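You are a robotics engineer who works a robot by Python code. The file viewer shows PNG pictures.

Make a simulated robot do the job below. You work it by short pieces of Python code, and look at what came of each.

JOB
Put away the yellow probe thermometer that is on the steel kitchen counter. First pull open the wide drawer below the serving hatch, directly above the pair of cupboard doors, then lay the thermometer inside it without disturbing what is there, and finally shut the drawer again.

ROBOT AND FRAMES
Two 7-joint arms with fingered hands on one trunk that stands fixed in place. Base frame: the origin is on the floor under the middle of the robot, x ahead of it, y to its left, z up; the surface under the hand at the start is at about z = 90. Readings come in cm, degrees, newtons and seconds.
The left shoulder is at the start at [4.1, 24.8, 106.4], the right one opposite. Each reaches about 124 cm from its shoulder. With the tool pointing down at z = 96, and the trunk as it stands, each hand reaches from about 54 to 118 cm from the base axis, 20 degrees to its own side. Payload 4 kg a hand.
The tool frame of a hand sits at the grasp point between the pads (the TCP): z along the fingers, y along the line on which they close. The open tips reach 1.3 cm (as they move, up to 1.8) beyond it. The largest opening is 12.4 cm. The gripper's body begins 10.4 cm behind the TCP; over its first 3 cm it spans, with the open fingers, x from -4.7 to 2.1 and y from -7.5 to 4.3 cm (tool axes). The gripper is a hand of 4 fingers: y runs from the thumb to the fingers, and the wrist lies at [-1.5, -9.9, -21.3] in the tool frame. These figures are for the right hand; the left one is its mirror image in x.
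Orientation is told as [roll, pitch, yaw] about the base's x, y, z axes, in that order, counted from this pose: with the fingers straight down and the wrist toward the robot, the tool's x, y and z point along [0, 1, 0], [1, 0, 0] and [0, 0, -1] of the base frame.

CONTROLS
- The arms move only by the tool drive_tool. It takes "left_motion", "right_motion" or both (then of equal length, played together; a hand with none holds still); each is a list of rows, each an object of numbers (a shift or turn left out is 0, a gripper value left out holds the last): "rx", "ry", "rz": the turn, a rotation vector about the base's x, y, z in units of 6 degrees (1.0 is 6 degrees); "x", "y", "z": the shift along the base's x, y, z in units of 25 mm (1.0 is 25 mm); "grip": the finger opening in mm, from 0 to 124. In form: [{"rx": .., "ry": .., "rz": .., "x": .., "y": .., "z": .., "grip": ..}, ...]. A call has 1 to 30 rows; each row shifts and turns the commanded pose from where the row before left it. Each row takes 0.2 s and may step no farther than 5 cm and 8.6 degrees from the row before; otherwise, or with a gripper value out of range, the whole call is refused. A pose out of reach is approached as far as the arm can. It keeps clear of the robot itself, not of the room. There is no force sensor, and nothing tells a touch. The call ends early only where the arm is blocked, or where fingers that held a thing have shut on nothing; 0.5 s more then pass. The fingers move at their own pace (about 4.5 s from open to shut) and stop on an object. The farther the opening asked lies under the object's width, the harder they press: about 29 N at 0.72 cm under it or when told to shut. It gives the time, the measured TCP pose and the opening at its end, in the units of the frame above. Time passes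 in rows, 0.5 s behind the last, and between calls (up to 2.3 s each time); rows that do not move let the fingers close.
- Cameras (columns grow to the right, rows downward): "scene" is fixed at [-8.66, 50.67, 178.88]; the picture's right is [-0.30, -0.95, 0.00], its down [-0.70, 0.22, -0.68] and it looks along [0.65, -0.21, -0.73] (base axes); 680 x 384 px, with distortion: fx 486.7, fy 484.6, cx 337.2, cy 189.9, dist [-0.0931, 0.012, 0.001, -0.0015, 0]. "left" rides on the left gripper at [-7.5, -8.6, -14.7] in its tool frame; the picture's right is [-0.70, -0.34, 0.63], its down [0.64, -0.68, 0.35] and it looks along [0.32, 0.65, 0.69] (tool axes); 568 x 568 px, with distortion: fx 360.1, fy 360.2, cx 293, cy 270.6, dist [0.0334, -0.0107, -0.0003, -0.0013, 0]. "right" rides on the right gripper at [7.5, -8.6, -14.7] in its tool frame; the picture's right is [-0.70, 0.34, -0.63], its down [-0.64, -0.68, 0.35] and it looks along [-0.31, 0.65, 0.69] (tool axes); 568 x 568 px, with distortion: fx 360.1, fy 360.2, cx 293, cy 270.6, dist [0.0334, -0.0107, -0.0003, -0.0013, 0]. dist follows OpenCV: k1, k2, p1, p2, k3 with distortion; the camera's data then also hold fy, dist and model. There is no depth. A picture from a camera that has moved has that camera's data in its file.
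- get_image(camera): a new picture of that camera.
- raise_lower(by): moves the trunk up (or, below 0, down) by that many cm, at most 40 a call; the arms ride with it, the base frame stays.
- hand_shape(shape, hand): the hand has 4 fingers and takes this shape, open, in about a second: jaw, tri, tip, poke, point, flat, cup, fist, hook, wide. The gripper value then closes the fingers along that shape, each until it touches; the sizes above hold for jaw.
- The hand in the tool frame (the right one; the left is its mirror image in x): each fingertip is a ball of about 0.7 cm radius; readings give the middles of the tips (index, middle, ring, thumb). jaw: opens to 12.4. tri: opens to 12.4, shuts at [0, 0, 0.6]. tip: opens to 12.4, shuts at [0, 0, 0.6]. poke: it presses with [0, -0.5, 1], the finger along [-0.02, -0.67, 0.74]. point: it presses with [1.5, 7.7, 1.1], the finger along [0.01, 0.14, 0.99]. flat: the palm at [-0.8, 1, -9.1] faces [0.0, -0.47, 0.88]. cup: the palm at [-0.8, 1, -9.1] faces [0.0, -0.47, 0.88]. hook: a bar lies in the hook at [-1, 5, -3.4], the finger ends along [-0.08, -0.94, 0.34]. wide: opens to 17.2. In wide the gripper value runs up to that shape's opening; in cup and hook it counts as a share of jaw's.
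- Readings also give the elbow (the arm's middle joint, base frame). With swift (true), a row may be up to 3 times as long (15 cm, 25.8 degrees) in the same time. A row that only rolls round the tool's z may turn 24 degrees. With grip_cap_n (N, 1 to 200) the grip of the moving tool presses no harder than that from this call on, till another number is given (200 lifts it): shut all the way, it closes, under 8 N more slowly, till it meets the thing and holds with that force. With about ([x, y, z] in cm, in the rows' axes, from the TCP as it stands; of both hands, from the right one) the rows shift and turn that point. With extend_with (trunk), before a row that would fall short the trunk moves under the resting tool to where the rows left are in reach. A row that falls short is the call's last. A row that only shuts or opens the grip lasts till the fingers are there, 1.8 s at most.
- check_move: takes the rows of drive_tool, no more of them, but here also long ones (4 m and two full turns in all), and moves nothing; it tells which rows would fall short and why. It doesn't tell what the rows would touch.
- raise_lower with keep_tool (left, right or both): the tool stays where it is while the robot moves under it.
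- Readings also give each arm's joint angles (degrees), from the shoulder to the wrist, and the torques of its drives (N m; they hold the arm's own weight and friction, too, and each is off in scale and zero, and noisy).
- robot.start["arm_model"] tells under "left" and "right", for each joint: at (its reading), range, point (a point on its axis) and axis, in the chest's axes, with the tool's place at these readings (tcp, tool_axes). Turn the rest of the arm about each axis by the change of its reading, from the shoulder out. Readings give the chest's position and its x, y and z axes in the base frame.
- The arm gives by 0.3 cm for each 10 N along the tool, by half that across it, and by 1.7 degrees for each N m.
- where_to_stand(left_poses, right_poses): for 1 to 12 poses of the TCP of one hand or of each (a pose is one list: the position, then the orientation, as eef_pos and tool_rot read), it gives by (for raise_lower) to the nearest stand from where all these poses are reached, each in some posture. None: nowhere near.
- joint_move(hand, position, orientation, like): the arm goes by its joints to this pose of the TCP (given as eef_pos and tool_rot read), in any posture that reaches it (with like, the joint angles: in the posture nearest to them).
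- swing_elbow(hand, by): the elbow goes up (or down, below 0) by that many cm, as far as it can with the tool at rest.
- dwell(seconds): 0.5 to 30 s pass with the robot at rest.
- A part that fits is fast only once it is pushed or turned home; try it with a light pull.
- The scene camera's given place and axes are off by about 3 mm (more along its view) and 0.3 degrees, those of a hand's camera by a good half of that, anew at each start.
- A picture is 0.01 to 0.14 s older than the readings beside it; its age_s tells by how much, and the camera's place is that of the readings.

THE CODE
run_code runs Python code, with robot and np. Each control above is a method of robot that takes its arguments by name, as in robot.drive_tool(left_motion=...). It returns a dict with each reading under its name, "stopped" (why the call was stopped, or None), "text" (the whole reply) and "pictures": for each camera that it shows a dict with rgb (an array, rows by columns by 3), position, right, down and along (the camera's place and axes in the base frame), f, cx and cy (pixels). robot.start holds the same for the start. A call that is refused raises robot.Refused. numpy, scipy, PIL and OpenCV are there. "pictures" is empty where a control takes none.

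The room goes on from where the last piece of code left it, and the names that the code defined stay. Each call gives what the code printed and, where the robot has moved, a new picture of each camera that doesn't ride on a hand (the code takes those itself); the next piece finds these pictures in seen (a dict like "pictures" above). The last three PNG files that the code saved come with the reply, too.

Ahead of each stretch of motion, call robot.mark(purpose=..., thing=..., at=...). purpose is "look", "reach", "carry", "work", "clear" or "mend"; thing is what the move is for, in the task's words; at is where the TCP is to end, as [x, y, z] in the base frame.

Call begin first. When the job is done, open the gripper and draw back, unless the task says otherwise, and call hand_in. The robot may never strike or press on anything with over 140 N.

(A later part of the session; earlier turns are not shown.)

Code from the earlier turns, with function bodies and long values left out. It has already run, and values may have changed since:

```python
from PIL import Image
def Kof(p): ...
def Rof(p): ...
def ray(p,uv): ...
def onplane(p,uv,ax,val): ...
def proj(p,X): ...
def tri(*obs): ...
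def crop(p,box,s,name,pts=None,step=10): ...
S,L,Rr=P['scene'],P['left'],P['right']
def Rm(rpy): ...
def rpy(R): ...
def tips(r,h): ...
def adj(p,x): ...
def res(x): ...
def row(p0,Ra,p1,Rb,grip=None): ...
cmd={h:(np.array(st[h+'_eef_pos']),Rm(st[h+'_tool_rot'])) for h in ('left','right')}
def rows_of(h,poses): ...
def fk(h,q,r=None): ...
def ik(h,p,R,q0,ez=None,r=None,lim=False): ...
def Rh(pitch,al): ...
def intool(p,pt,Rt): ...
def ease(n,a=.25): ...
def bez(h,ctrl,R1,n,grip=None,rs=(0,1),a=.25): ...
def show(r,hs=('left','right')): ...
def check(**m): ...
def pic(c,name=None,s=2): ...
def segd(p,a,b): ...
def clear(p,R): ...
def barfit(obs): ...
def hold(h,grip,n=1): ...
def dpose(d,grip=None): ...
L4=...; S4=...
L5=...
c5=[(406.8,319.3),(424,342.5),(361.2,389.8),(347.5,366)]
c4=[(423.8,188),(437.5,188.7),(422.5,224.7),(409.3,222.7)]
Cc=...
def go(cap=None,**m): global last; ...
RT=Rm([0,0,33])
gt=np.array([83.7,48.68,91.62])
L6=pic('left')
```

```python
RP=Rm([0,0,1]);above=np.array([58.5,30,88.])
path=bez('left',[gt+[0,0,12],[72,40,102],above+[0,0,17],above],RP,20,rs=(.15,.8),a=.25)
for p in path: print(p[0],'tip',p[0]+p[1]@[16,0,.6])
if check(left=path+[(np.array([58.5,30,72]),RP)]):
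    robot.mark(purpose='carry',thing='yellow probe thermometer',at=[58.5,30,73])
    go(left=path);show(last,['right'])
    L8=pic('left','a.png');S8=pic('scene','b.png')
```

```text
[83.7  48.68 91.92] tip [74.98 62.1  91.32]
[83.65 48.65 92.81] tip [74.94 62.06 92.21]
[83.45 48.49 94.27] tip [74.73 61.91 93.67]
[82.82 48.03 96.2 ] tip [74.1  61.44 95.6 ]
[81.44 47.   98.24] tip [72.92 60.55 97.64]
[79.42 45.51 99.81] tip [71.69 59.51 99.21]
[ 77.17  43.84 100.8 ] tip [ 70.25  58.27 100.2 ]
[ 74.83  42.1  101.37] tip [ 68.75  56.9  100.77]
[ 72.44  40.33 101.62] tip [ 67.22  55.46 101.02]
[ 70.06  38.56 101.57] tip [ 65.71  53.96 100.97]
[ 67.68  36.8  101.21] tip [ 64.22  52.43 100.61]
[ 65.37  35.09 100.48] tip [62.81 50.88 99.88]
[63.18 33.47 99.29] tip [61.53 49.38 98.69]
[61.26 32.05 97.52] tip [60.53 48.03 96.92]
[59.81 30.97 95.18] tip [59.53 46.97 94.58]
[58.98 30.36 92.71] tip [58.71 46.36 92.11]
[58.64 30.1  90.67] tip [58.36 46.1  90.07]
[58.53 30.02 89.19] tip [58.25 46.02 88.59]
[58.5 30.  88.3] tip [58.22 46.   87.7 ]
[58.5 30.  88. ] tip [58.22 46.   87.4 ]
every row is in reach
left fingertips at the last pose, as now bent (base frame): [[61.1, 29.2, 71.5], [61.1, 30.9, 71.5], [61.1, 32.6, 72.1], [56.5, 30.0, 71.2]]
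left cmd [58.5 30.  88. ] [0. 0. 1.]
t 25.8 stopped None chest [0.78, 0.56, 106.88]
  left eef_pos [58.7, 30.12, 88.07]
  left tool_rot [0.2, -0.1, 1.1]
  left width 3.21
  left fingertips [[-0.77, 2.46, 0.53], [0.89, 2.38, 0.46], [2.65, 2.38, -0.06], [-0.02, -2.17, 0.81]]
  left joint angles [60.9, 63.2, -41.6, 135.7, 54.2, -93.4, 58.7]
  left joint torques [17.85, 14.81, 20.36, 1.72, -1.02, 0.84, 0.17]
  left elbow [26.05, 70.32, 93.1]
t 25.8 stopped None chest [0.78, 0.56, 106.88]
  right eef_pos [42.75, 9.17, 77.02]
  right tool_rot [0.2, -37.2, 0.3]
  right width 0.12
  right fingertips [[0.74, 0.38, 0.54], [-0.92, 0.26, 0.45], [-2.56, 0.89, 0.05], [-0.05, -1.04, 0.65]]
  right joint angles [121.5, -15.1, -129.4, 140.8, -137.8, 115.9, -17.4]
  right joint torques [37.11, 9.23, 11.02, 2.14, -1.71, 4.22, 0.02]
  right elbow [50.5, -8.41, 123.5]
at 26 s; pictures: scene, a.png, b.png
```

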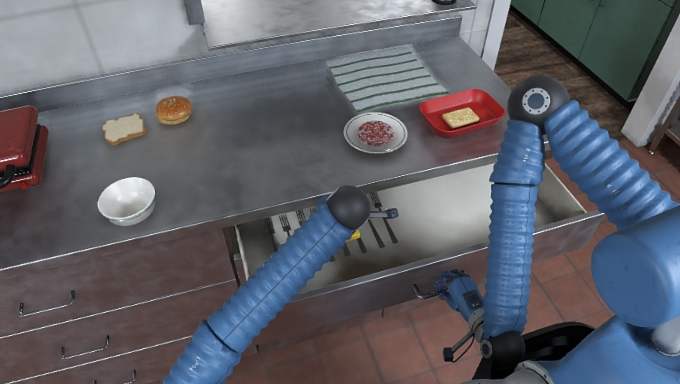

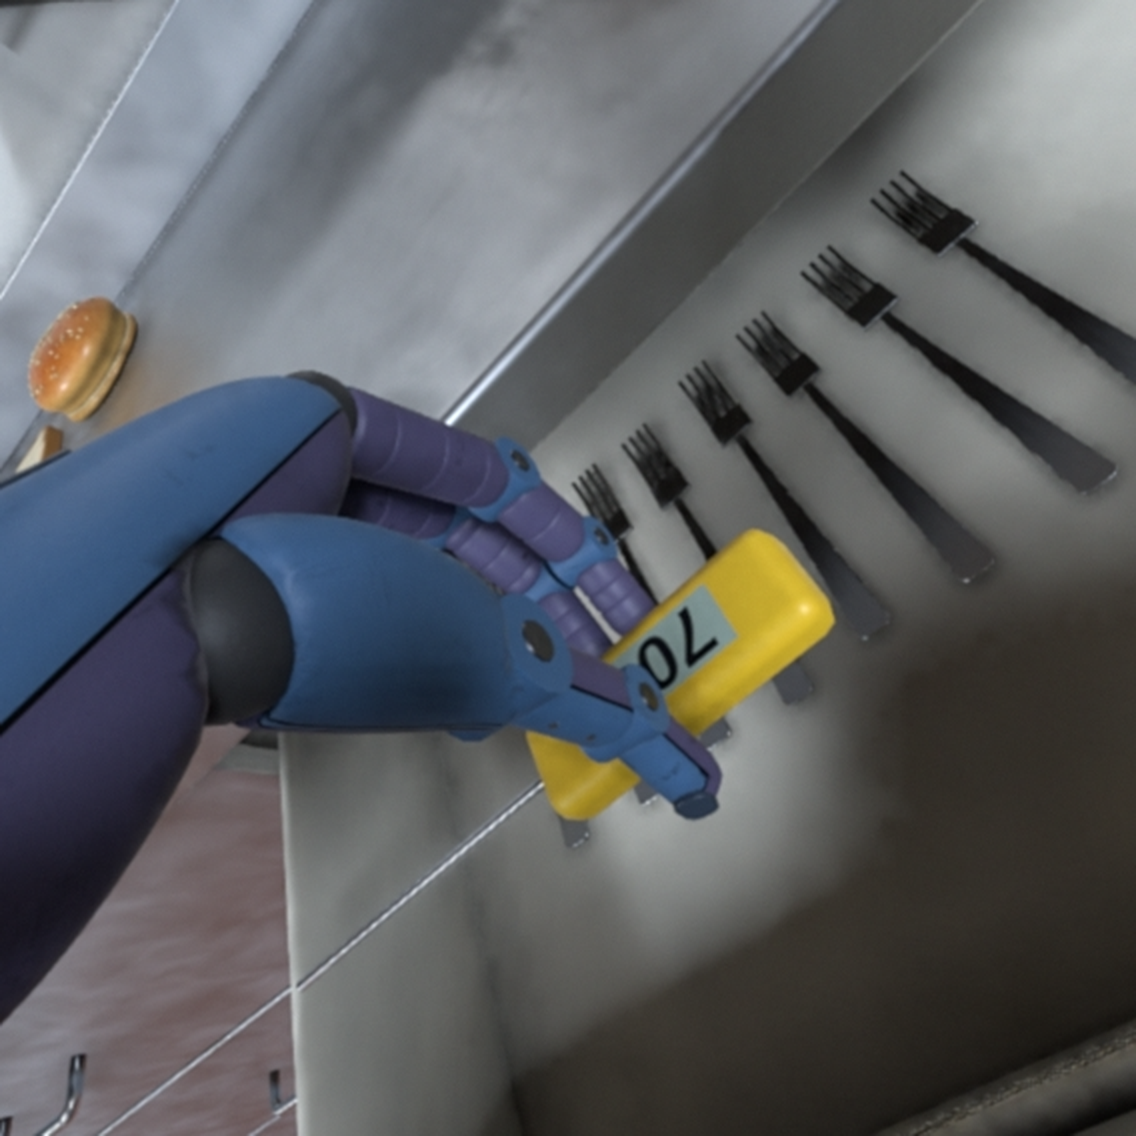

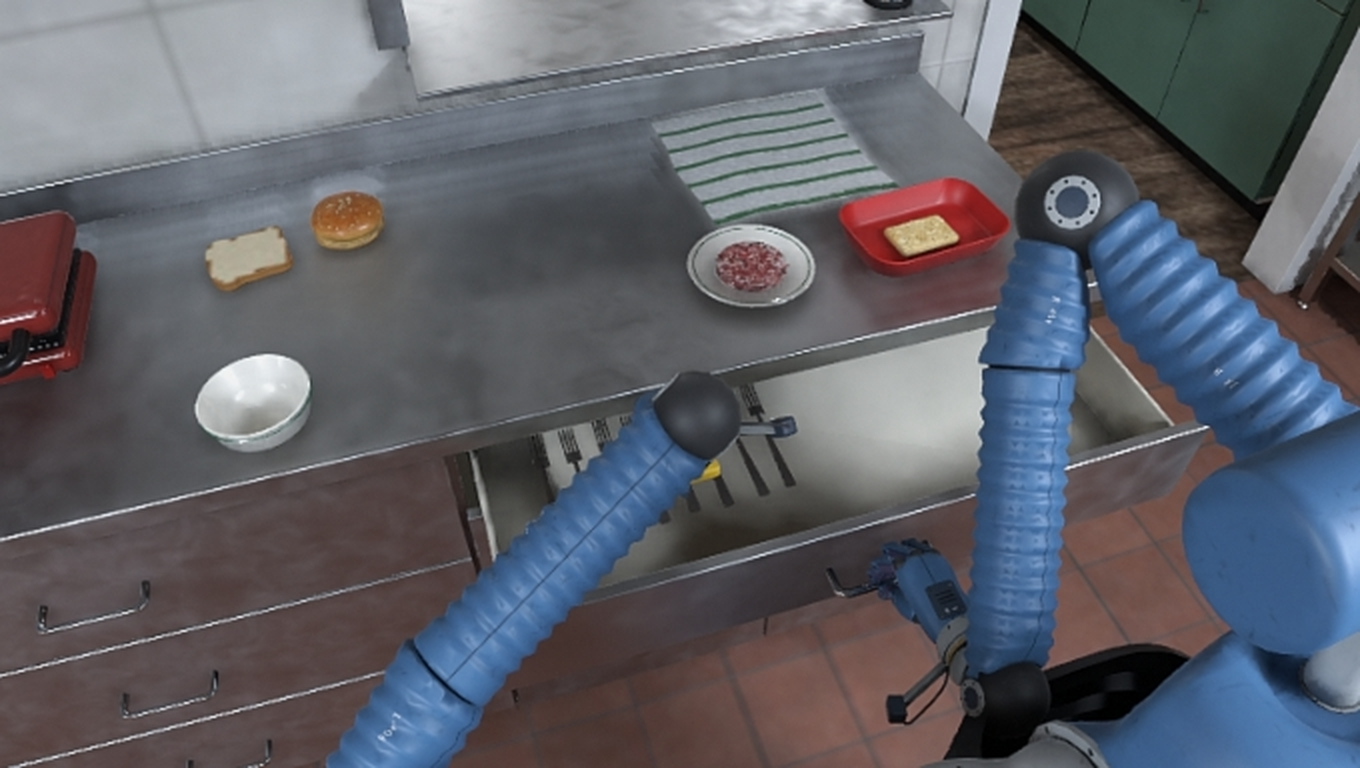

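```python
fs=[(281,272.5),(299.5,269),(315.5,263.5),(331.5,261),(347,255),(364,252),(382,247)]
fl=[(289.5,422.5),(325.5,400),(360.5,370.5),(401,349),(439.5,316.5),(491,287),(549.5,241.5)]
for a,b in zip(fs,fl): print(tri((S4,a),(L8,b)))
print(L8['position'])
for z in (80,82,83,85.4): print(z,onplane(L8,(440,563),2,z),onplane(L8,(566,510),2,z),onplane(L8,(560,545),2,z))
print('side wall top',[onplane(L8,(145,480),2,z) for z in (81,82,83)],[onplane(S4,(245.5,265),2,z) for z in (81,82,83)],[onplane(L4,(520,370),2,z) for z in (81,82,83)])
print('floor corner',[onplane(L8,(255,535),2,z) for z in (71,72,73)])
q=dict(L8);q['rgb']=(255*(L8['rgb']/255.)**.6).astype(np.uint8)
crop(q,(400,460,568,568),6,'a.png');crop(L8,(380,200,568,370),6,'b.png',fl)
```

```text
(array([63.17, 44.35, 72.61]), [0.07, 0.07])
(array([62.85, 39.51, 72.6 ]), [0.01, 0.01])
(array([63.35, 35.03, 72.38]), [0.05, 0.05])
(array([62.91, 30.74, 72.22]), [0.08, 0.08])
(array([63.08, 26.35, 72.82]), [0.11, 0.11])
(array([62.42, 21.85, 73.22]), [0.06, 0.06])
(array([62.8 , 16.68, 72.88]), [0.06, 0.06])
[ 50.16  22.56 102.71]
80 [49.45 32.79 80.  ] [49.37 26.12 80.  ] [48.42 27.22 80.  ]
82 [49.51 31.88 82.  ] [49.44 25.81 82.  ] [48.57 26.81 82.  ]
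83 [49.54 31.43 83.  ] [49.48 25.65 83.  ] [48.65 26.6  83.  ]
85.4 [49.62 30.35 85.4 ] [49.56 25.27 85.4 ] [48.83 26.11 85.4 ]
side wall top [array([63.14, 55.99, 81.  ]), array([62.54, 54.45, 82.  ]), array([61.95, 52.91, 83.  ])] [array([62.28, 52.6 , 81.  ]), array([61.56, 52.58, 82.  ]), array([60.84, 52.56, 83.  ])] [array([65.03, 52.92, 81.  ]), array([64.82, 52.87, 82.  ]), array([64.61, 52.83, 83.  ])]
floor corner [array([56.55, 53.62, 71.  ]), array([56.35, 52.64, 72.  ]), array([56.15, 51.66, 73.  ])]
at 26 s; pictures: a.png, b.png
```

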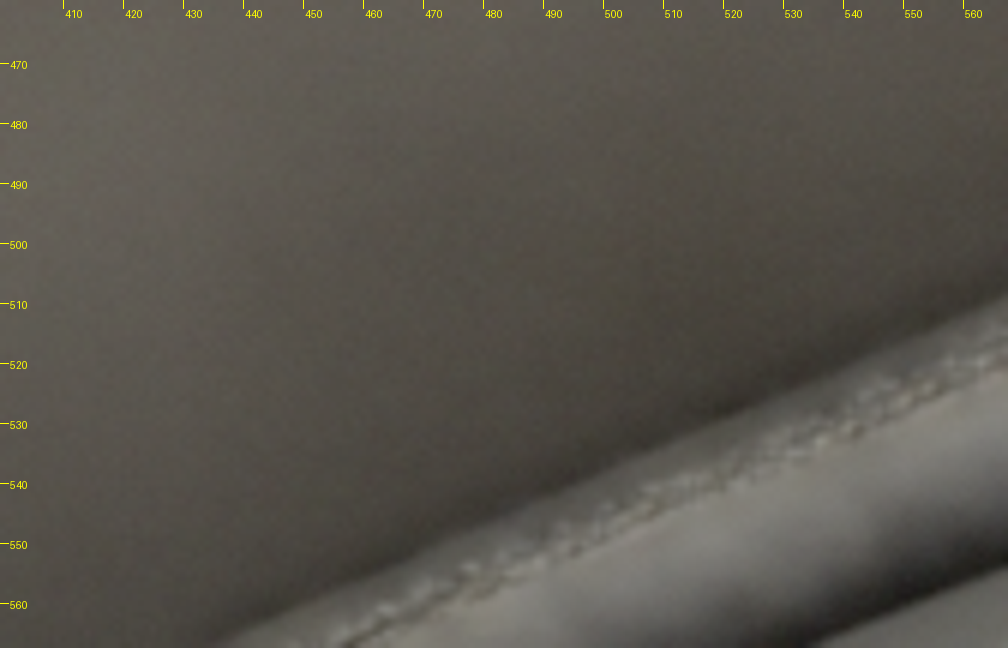

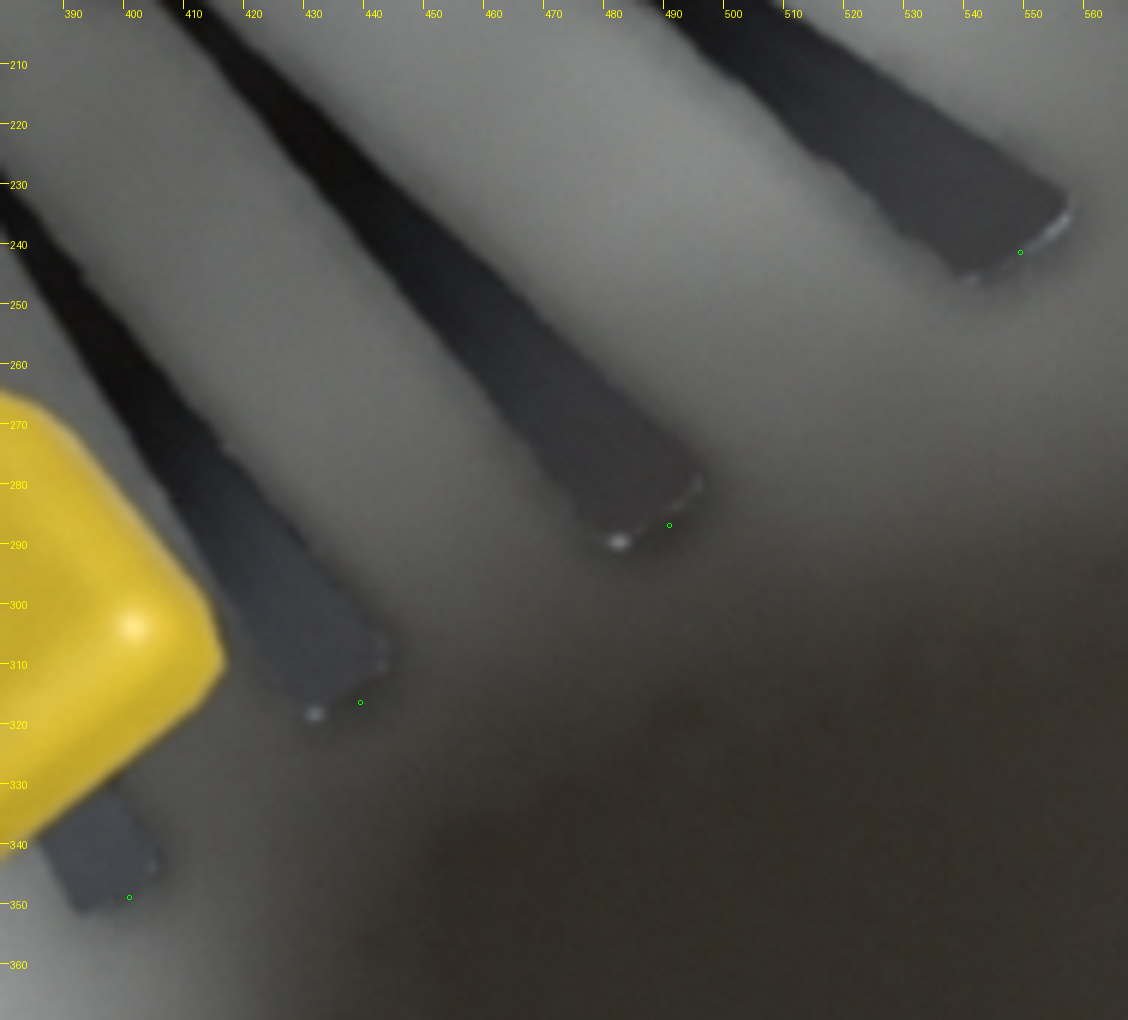

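```python
print(L8['position']-Rm(last['left_tool_rot'])@[-7.5,-8.6,-14.7])
cmd['left']=(np.array([58.63,30.1,88.03]),cmd['left'][1])
go(left=bez('left',[[58.3,30,78]],RP,6,a=.35))
L9=pic('left','a.png')
print(L9['position'],L9['position']-Rm(last['left_tool_rot'])@[-7.5,-8.6,-14.7])
crop(L8,(270,70,568,370),4,'b.png',step=20);crop(L9,(230,0,530,300),4,'c.png',step=20)
```

```text
[58.64 30.28 88.05]
left cmd [58.3 30.  78. ] [0. 0. 1.]
t 27.3 stopped None chest [0.77, 0.55, 106.88]
  left eef_pos [58.46, 29.81, 77.99]
  left tool_rot [0.1, -0.2, 0.9]
  left width 3.21
  left fingertips [[-0.77, 2.46, 0.53], [0.89, 2.38, 0.46], [2.65, 2.38, -0.06], [-0.02, -2.17, 0.81]]
  left joint angles [51.1, 64.2, -45.4, 135.7, 43.6, -85.4, 60.5]
  left joint torques [16.41, 18.19, 20.21, 5.41, -0.98, 0.81, 0.11]
  left elbow [22.81, 70.61, 89.99]
[49.96 22.16 92.69] [58.49 29.82 78.03]
at 27 s; pictures: scene, a.png, b.png, c.png
```

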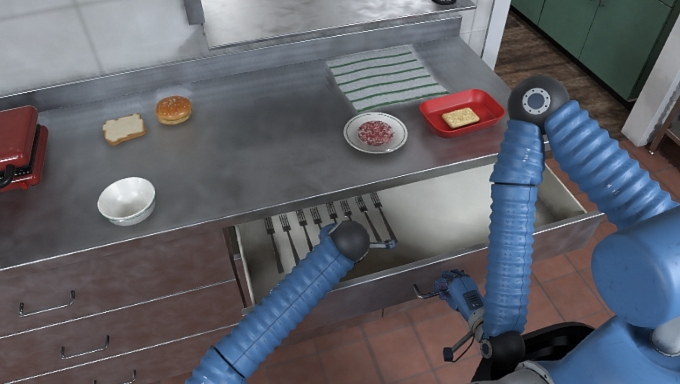

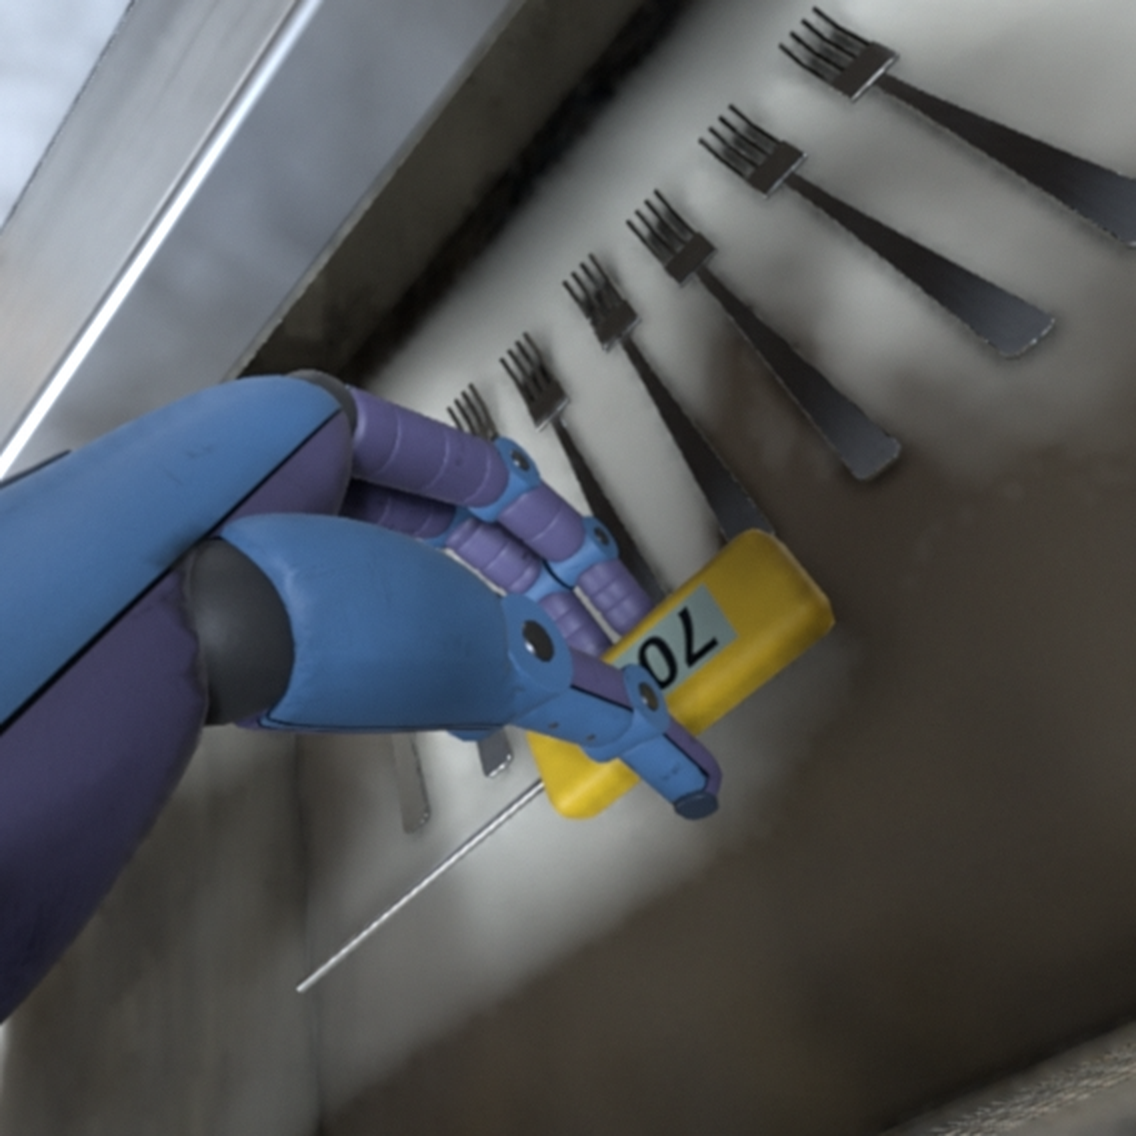

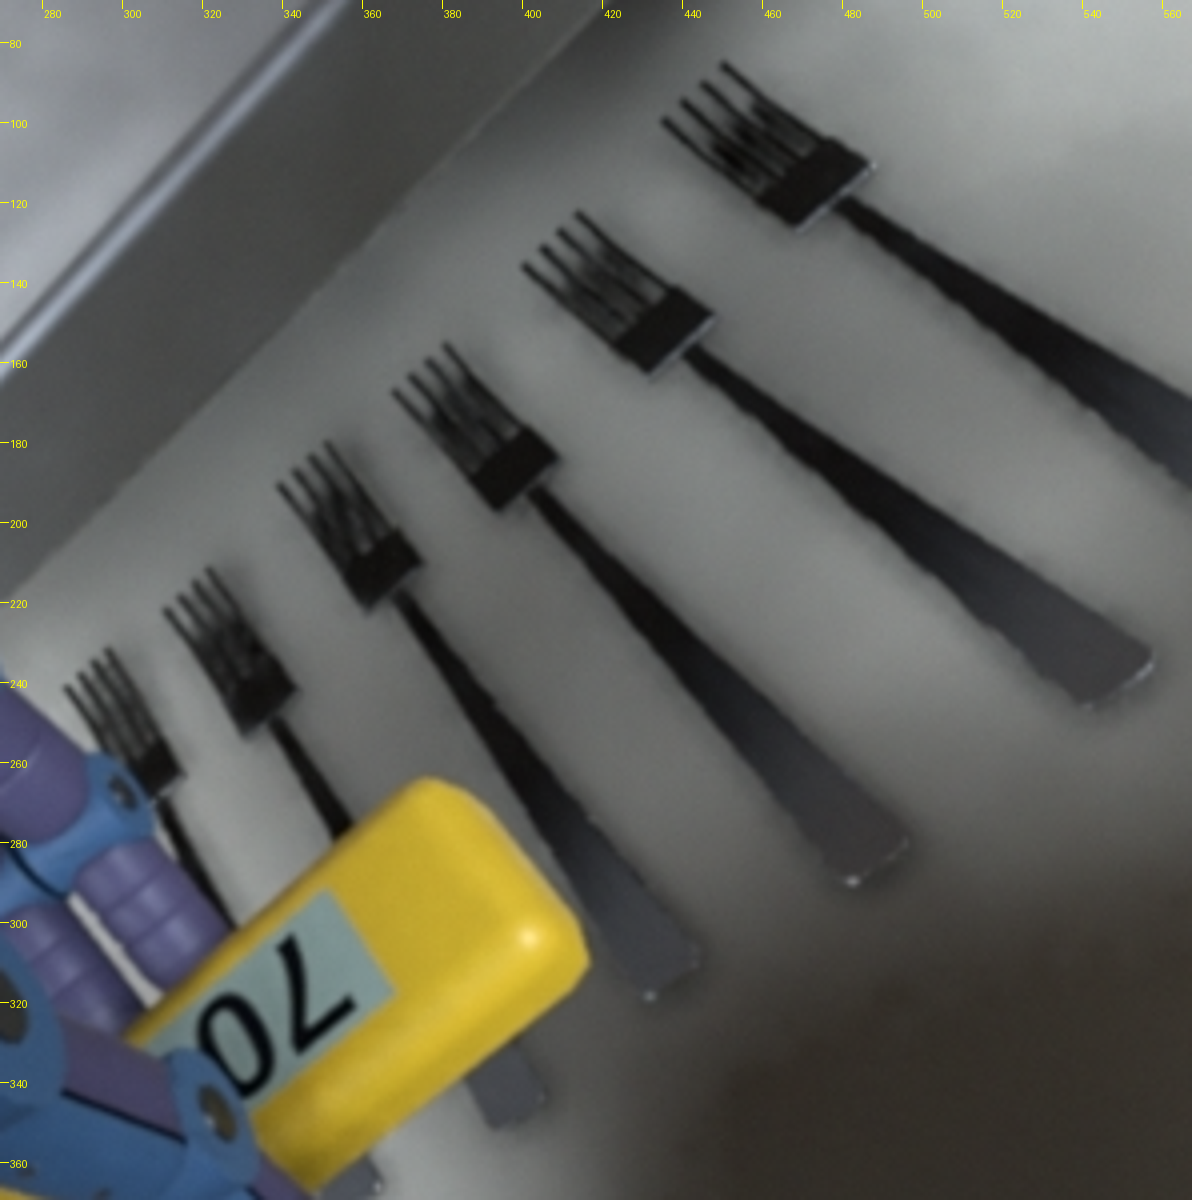

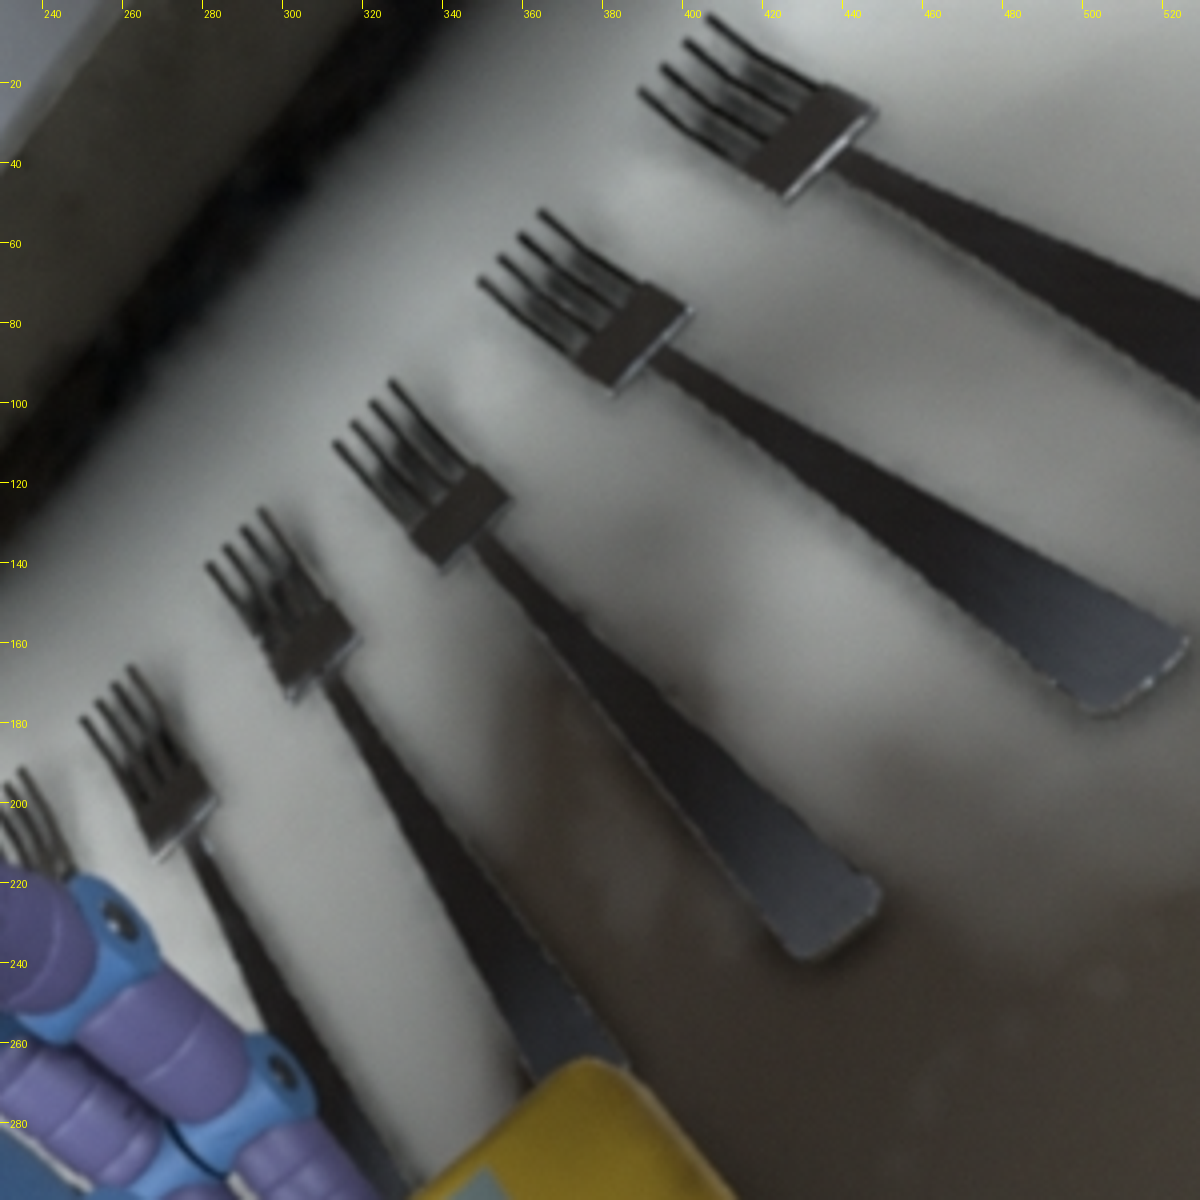

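```python
prs=[((488,111),(448.5,26.7)),((469.5,126.5),(426,49.3)),((448.3,148),(402.3,76.8)),((431.8,163.7),(382.3,97.8)),((409.5,183.7),(357.5,124)),((394,197.7),(340,142.3)),((375.7,210),(318.7,159)),((361.3,222.5),(303,174.3)),((549.5,241),(517.5,170.5)),((490,286.3),(442,234)),((289.5,422.5),(210,413.5)),((325.5,400),(251,385))]
for a,b in prs: print(tri((L8,a),(L9,b)))
print(tri((S4,(281,272.5)),(L9,(210,413.5))),tri((S4,(299.5,269)),(L9,(251,385))))
```

```text
(array([76.47, 11.48, 72.81]), [0.03, 0.03])
(array([76.7 , 13.38, 72.66]), [0.0, 0.0])
(array([76.44, 15.88, 72.64]), [0.06, 0.06])
(array([76.26, 17.92, 72.73]), [0.03, 0.03])
(array([76.36, 20.62, 72.58]), [0.07, 0.07])
(array([76.39, 22.63, 72.51]), [0.07, 0.07])
(array([76.64, 24.85, 72.69]), [0.05, 0.05])
(array([76.64, 26.79, 72.73]), [0.09, 0.09])
(array([62.88, 16.61, 72.77]), [0.08, 0.08])
(array([62.66, 21.71, 72.75]), [0.1, 0.1])
(array([63.52, 44.78, 71.86]), [0.12, 0.12])
(array([63.41, 40.05, 71.49]), [0.13, 0.13])
(array([63.43, 44.34, 72.24]), [0.05, 0.05]) (array([63.16, 39.46, 72.1 ]), [0.03, 0.03])
at 27 s; pictures: none, as the robot has not moved
```

```python
cmd['left']=(np.array([58.42,29.88,78.0]),cmd['left'][1])
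go(left=bez('left',[[58.2,29.9,73.8]],RP,6,a=.4))
L10=pic('left','a.png')
print(L10['position'],L10['position']-Rm(last['left_tool_rot'])@[-7.5,-8.6,-14.7])
S10=pic('scene');crop(S10,(240,180,440,330),6,'b.png')
```

```text
left cmd [58.2 29.9 73.8] [0. 0. 1.]
t 29.0 stopped None chest [0.64, 0.4, 106.75]
  left eef_pos [58.14, 29.85, 74.36]
  left tool_rot [0.0, -0.3, 1.1]
  left width 3.21
  left fingertips [[-0.77, 2.46, 0.53], [0.89, 2.38, 0.46], [2.65, 2.31, 0.05], [-0.02, -2.17, 0.81]]
  left joint angles [48.1, 64.8, -47.7, 135.0, 39.4, -81.8, 61.6]
  left joint torques [12.18, 19.16, 14.47, 4.65, 0.14, 0.13, 0.05]
  left elbow [21.54, 70.85, 88.66]
[49.58 22.25 88.88] [58.11 29.92 74.23]
at 29 s; pictures: scene, a.png, b.png
```

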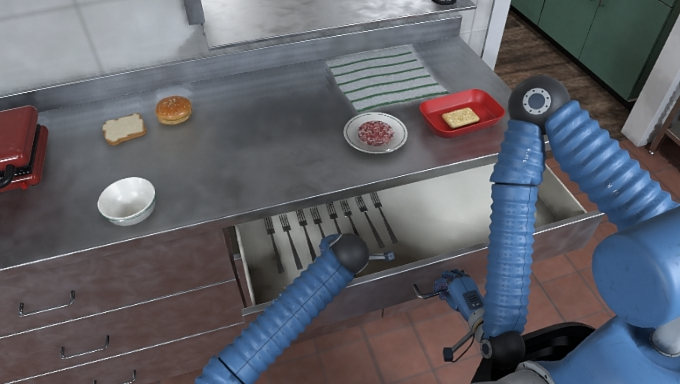

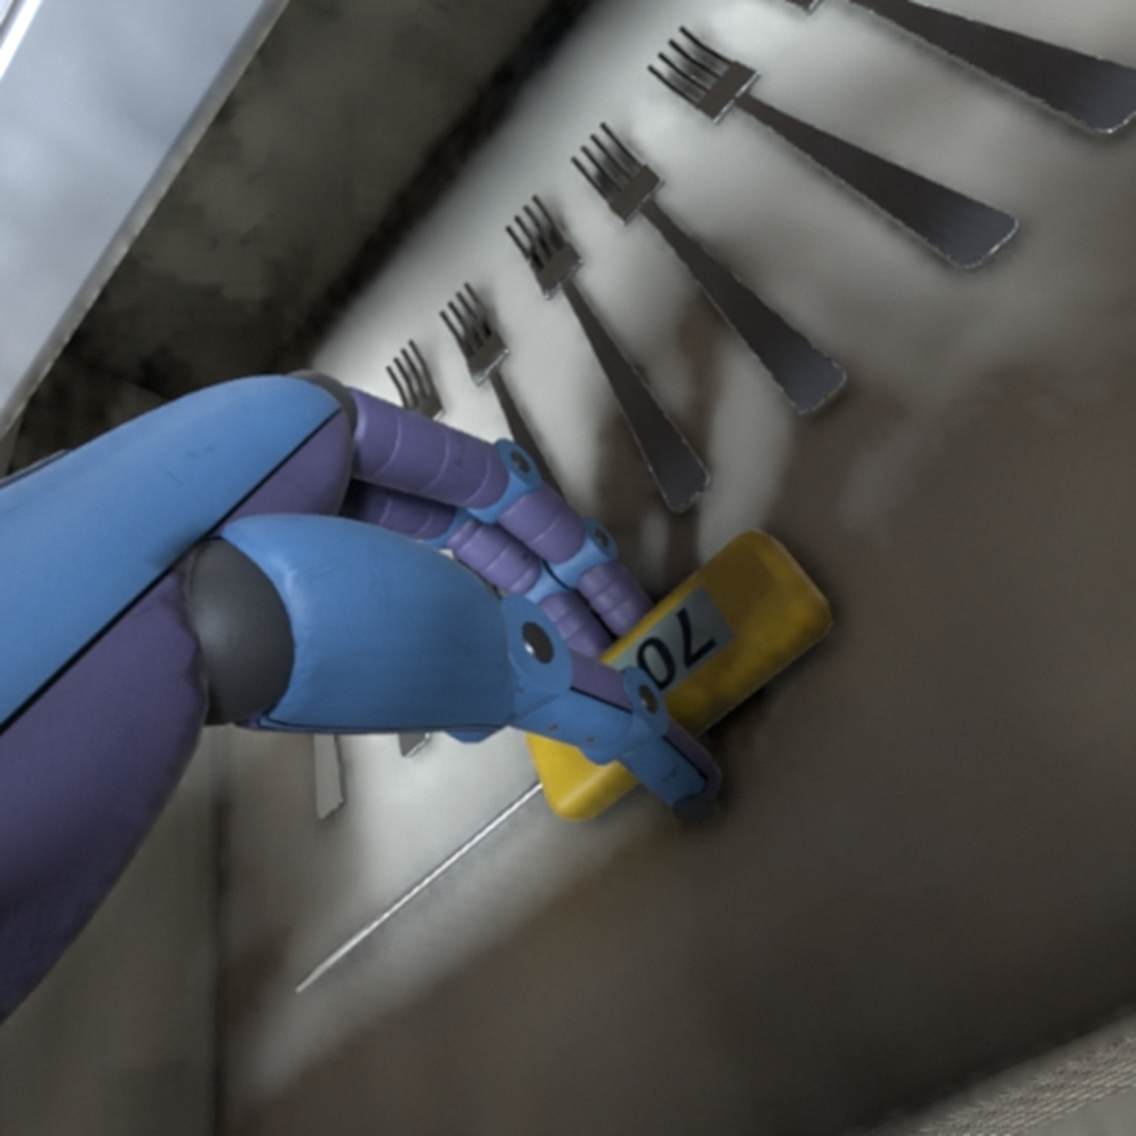

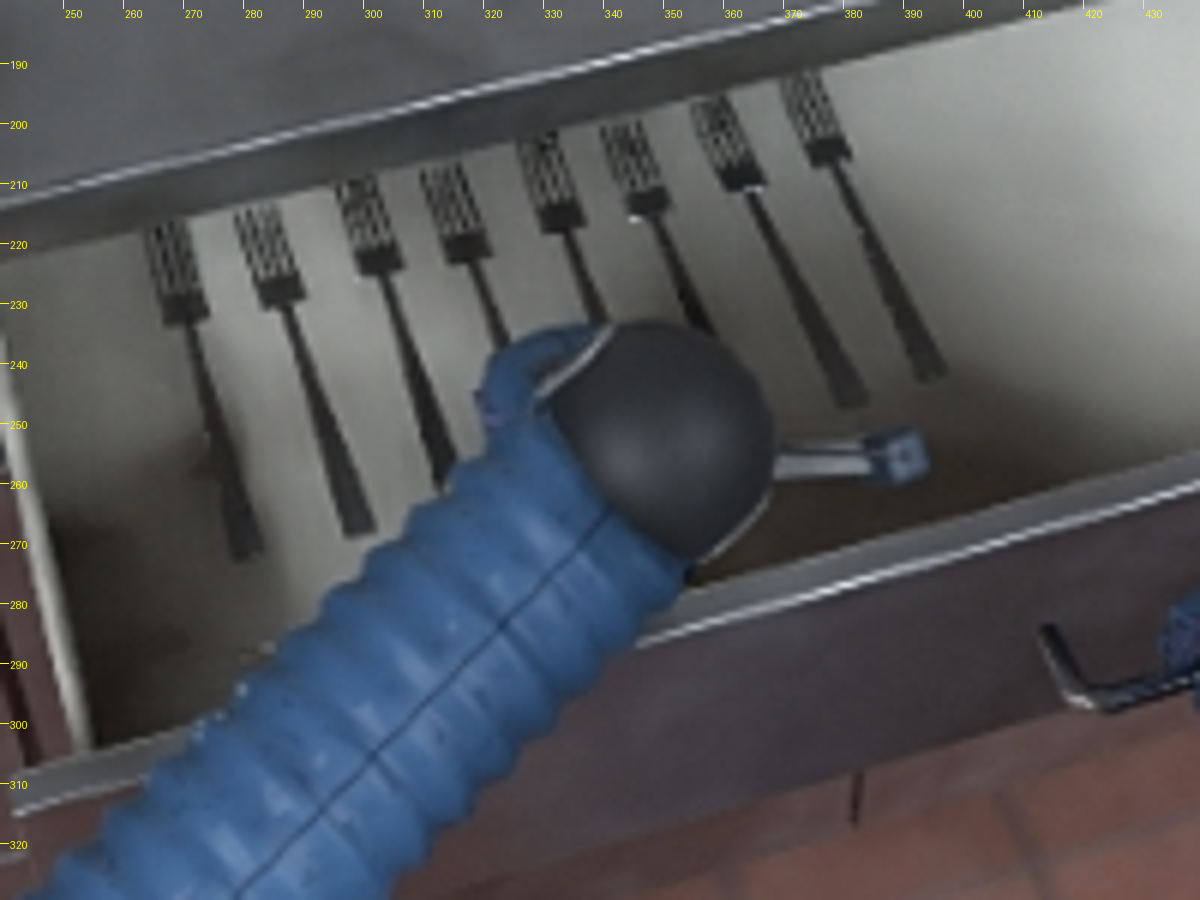

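```python
rest=np.array([58,44,106.])
robot.mark(purpose='clear',thing='yellow probe thermometer',at=[float(v) for v in rest])
p0=cmd['left'][0].copy();keep=cmd['left']
a=[(p0+[0,0,.25],RP,46),(p0+[0,0,.5],RP,46),(p0+[0,0,.55],RP,46),(p0+[0,0,.65],RP,46)]
cmd['left']=(a[-1][0],RP)
b=bez('left',[[58.2,29.9,92],[58.2,29.9,101],rest],RP,14,grip=46)
cmd['left']=keep
if check(left=a+b):
    go(left=a+b);show(last,['right'])
    S11=pic('scene','a.png');L11=pic('left','b.png');R11=pic('right','c.png')
```

```text
every row is in reach
left fingertips at the last pose, as now bent (base frame): [[60.4, 43.2, 105.5], [60.3, 44.9, 105.5], [60.2, 46.6, 106.0], [55.8, 44.0, 105.2]]
left cmd [ 58.  44. 106.] [0. 0. 1.]
t 33.0 stopped None chest [0.58, 0.5, 106.8]
  left eef_pos [57.97, 44.0, 105.98]
  left tool_rot [0.0, -0.2, 1.1]
  left width 4.67
  left fingertips [[-0.83, 3.02, 0.49], [0.83, 2.99, 0.38], [2.59, 3.12, 0.09], [-0.04, -3.06, 0.62]]
  left joint angles [70.7, 73.8, -28.6, 125.7, 75.6, -96.7, 42.9]
  left joint torques [15.15, 14.81, 19.68, -3.53, -0.56, 0.89, 0.14]
  left elbow [19.93, 74.15, 101.43]
t 33.0 stopped None chest [0.58, 0.5, 106.8]
  right eef_pos [42.75, 9.2, 77.01]
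  right tool_rot [0.1, -37.1, 0.3]
  right width 0.18
  right fingertips [[0.72, 0.37, 0.48], [-0.93, 0.22, 0.27], [-2.56, 0.89, 0.05], [-0.18, -1.07, 0.65]]
  right joint angles [121.4, -15.1, -129.6, 140.8, -137.9, 115.8, -17.3]
  right joint torques [36.76, 9.01, 12.56, 3.78, -1.32, 4.15, -0.03]
  right elbow [50.71, -8.5, 123.4]
at 33 s; pictures: scene, a.png, b.png, c.png
```

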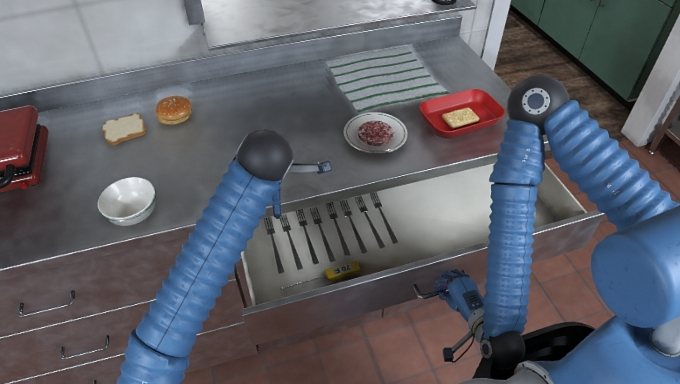

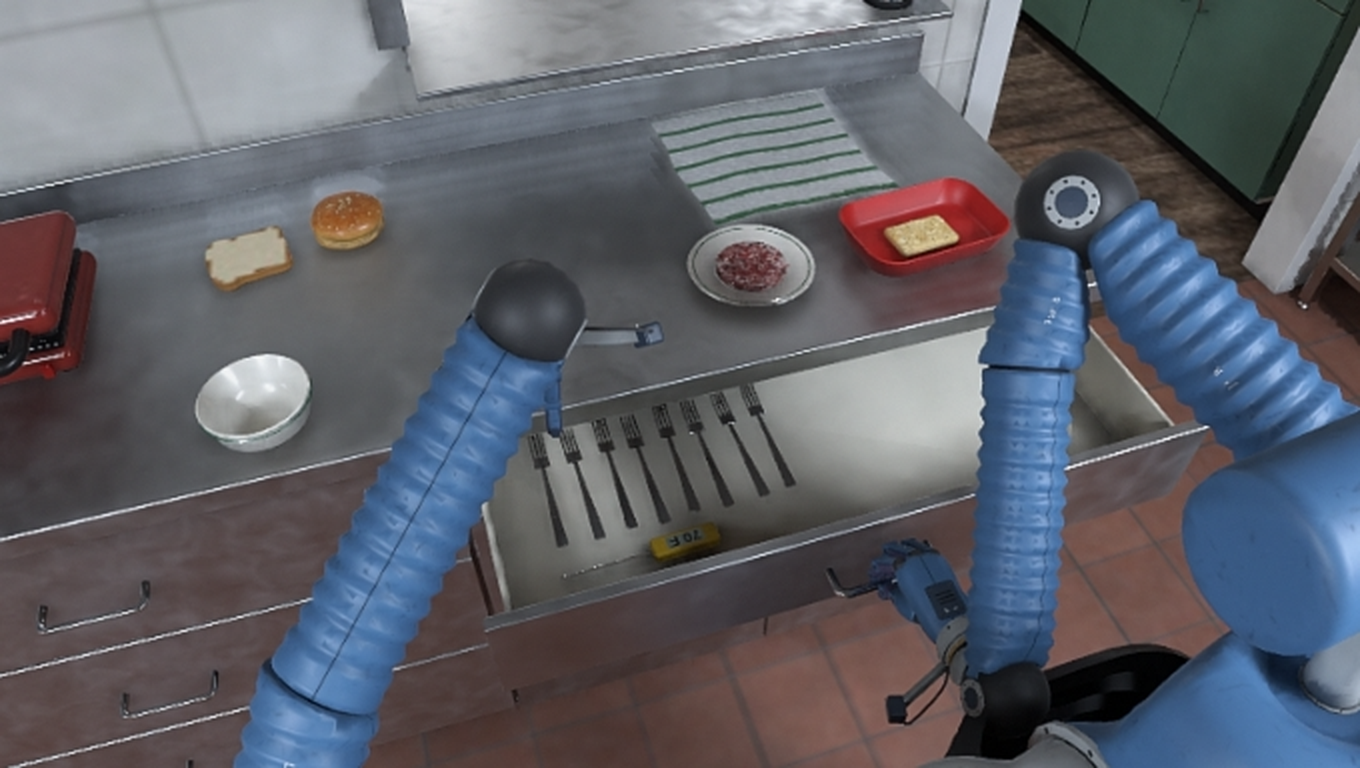

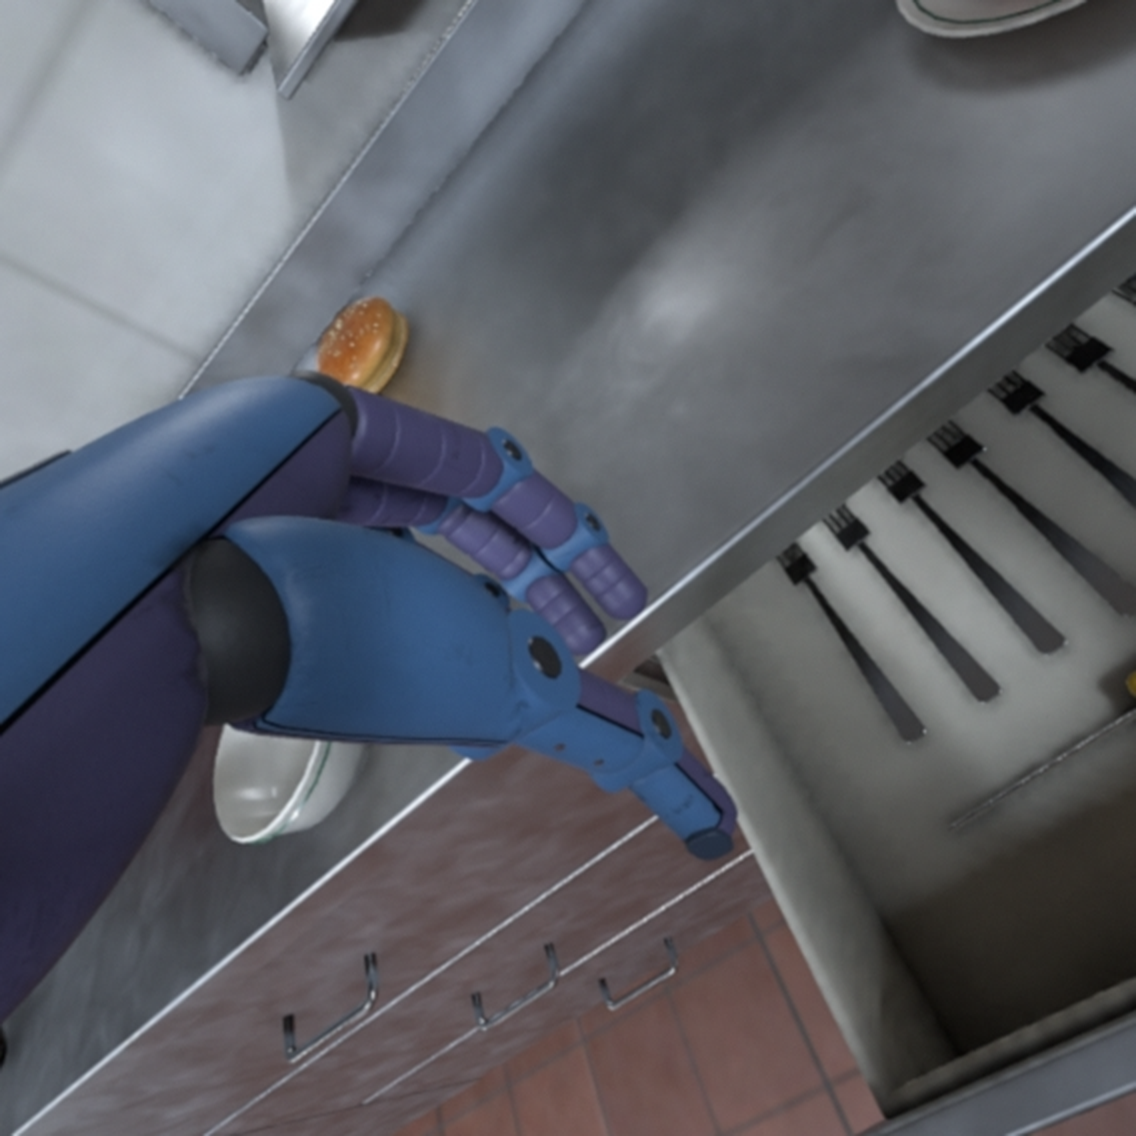

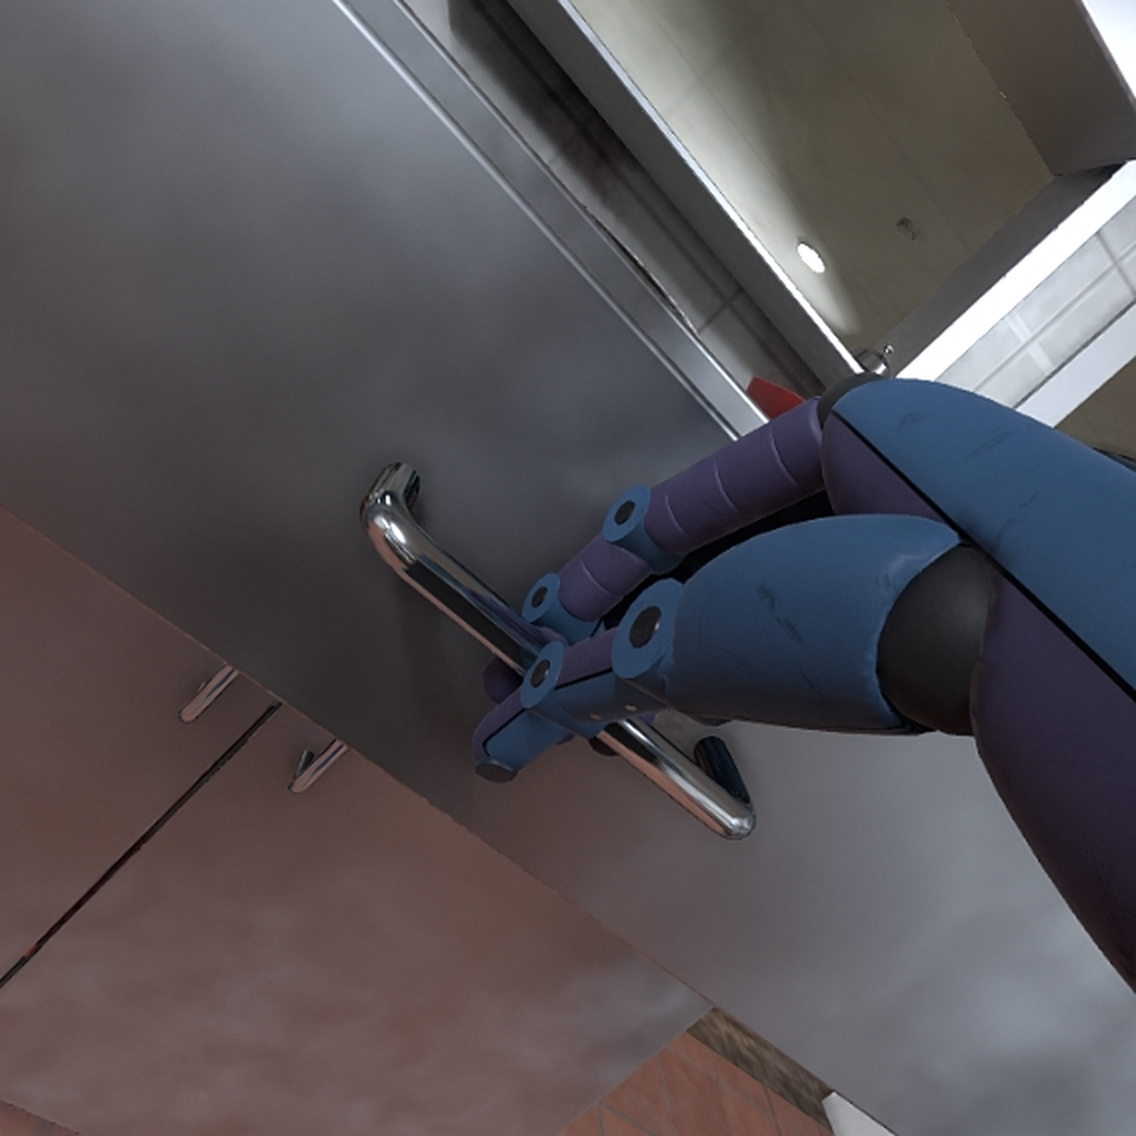

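```python
path=[dpose(27-27.3*e) for e in ease(22,.3)]
if check(right=path):
    robot.mark(purpose='work',thing='wide drawer (push shut)',at=[float(v) for v in path[-1][0]])
    go(right=path)
    R12=pic('right');S12=pic('scene');L12=pic('left','c.png')
    pp=proj(R12,[[69.55,y,77.88] for y in (15,12,8.6,5,2.2)])
    crop(R12,(40,130,400,490),3,'a.png',np.r_[pp,proj(R12,tips(last,'right'))],step=20)
    both=np.vstack([S['rgb'][170:280,200:450],S12['rgb'][170:280,200:450]])
    Image.fromarray(both).resize((1250,1100),Image.BICUBIC).save('b.png')
```

```text
every row is in reach
right fingertips at the last pose, as now bent (base frame): [[70.7, 9.9, 77.4], [70.4, 8.3, 77.4], [70.7, 6.7, 77.9], [69.9, 9.1, 76.2]]
right cmd [70.08  9.2  77.36] [  0. -47.   0.]
t 37.6 stopped None chest [0.77, 0.35, 106.44]
  right eef_pos [69.68, 9.07, 76.99]
  right tool_rot [-0.2, -46.8, 0.2]
  right width 0.09
  right fingertips [[0.7, 0.27, 0.51], [-0.93, 0.22, 0.27], [-2.55, 0.76, 0.06], [-0.18, -1.07, 0.65]]
  right joint angles [118.8, 1.1, -136.6, 118.5, -163.2, 97.9, -38.1]
  right joint torques [54.72, 8.62, 14.05, -12.08, -3.51, 4.26, -0.12]
  right elbow [54.21, -23.23, 121.32]
at 38 s; pictures: scene, c.png, a.png, b.png
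```

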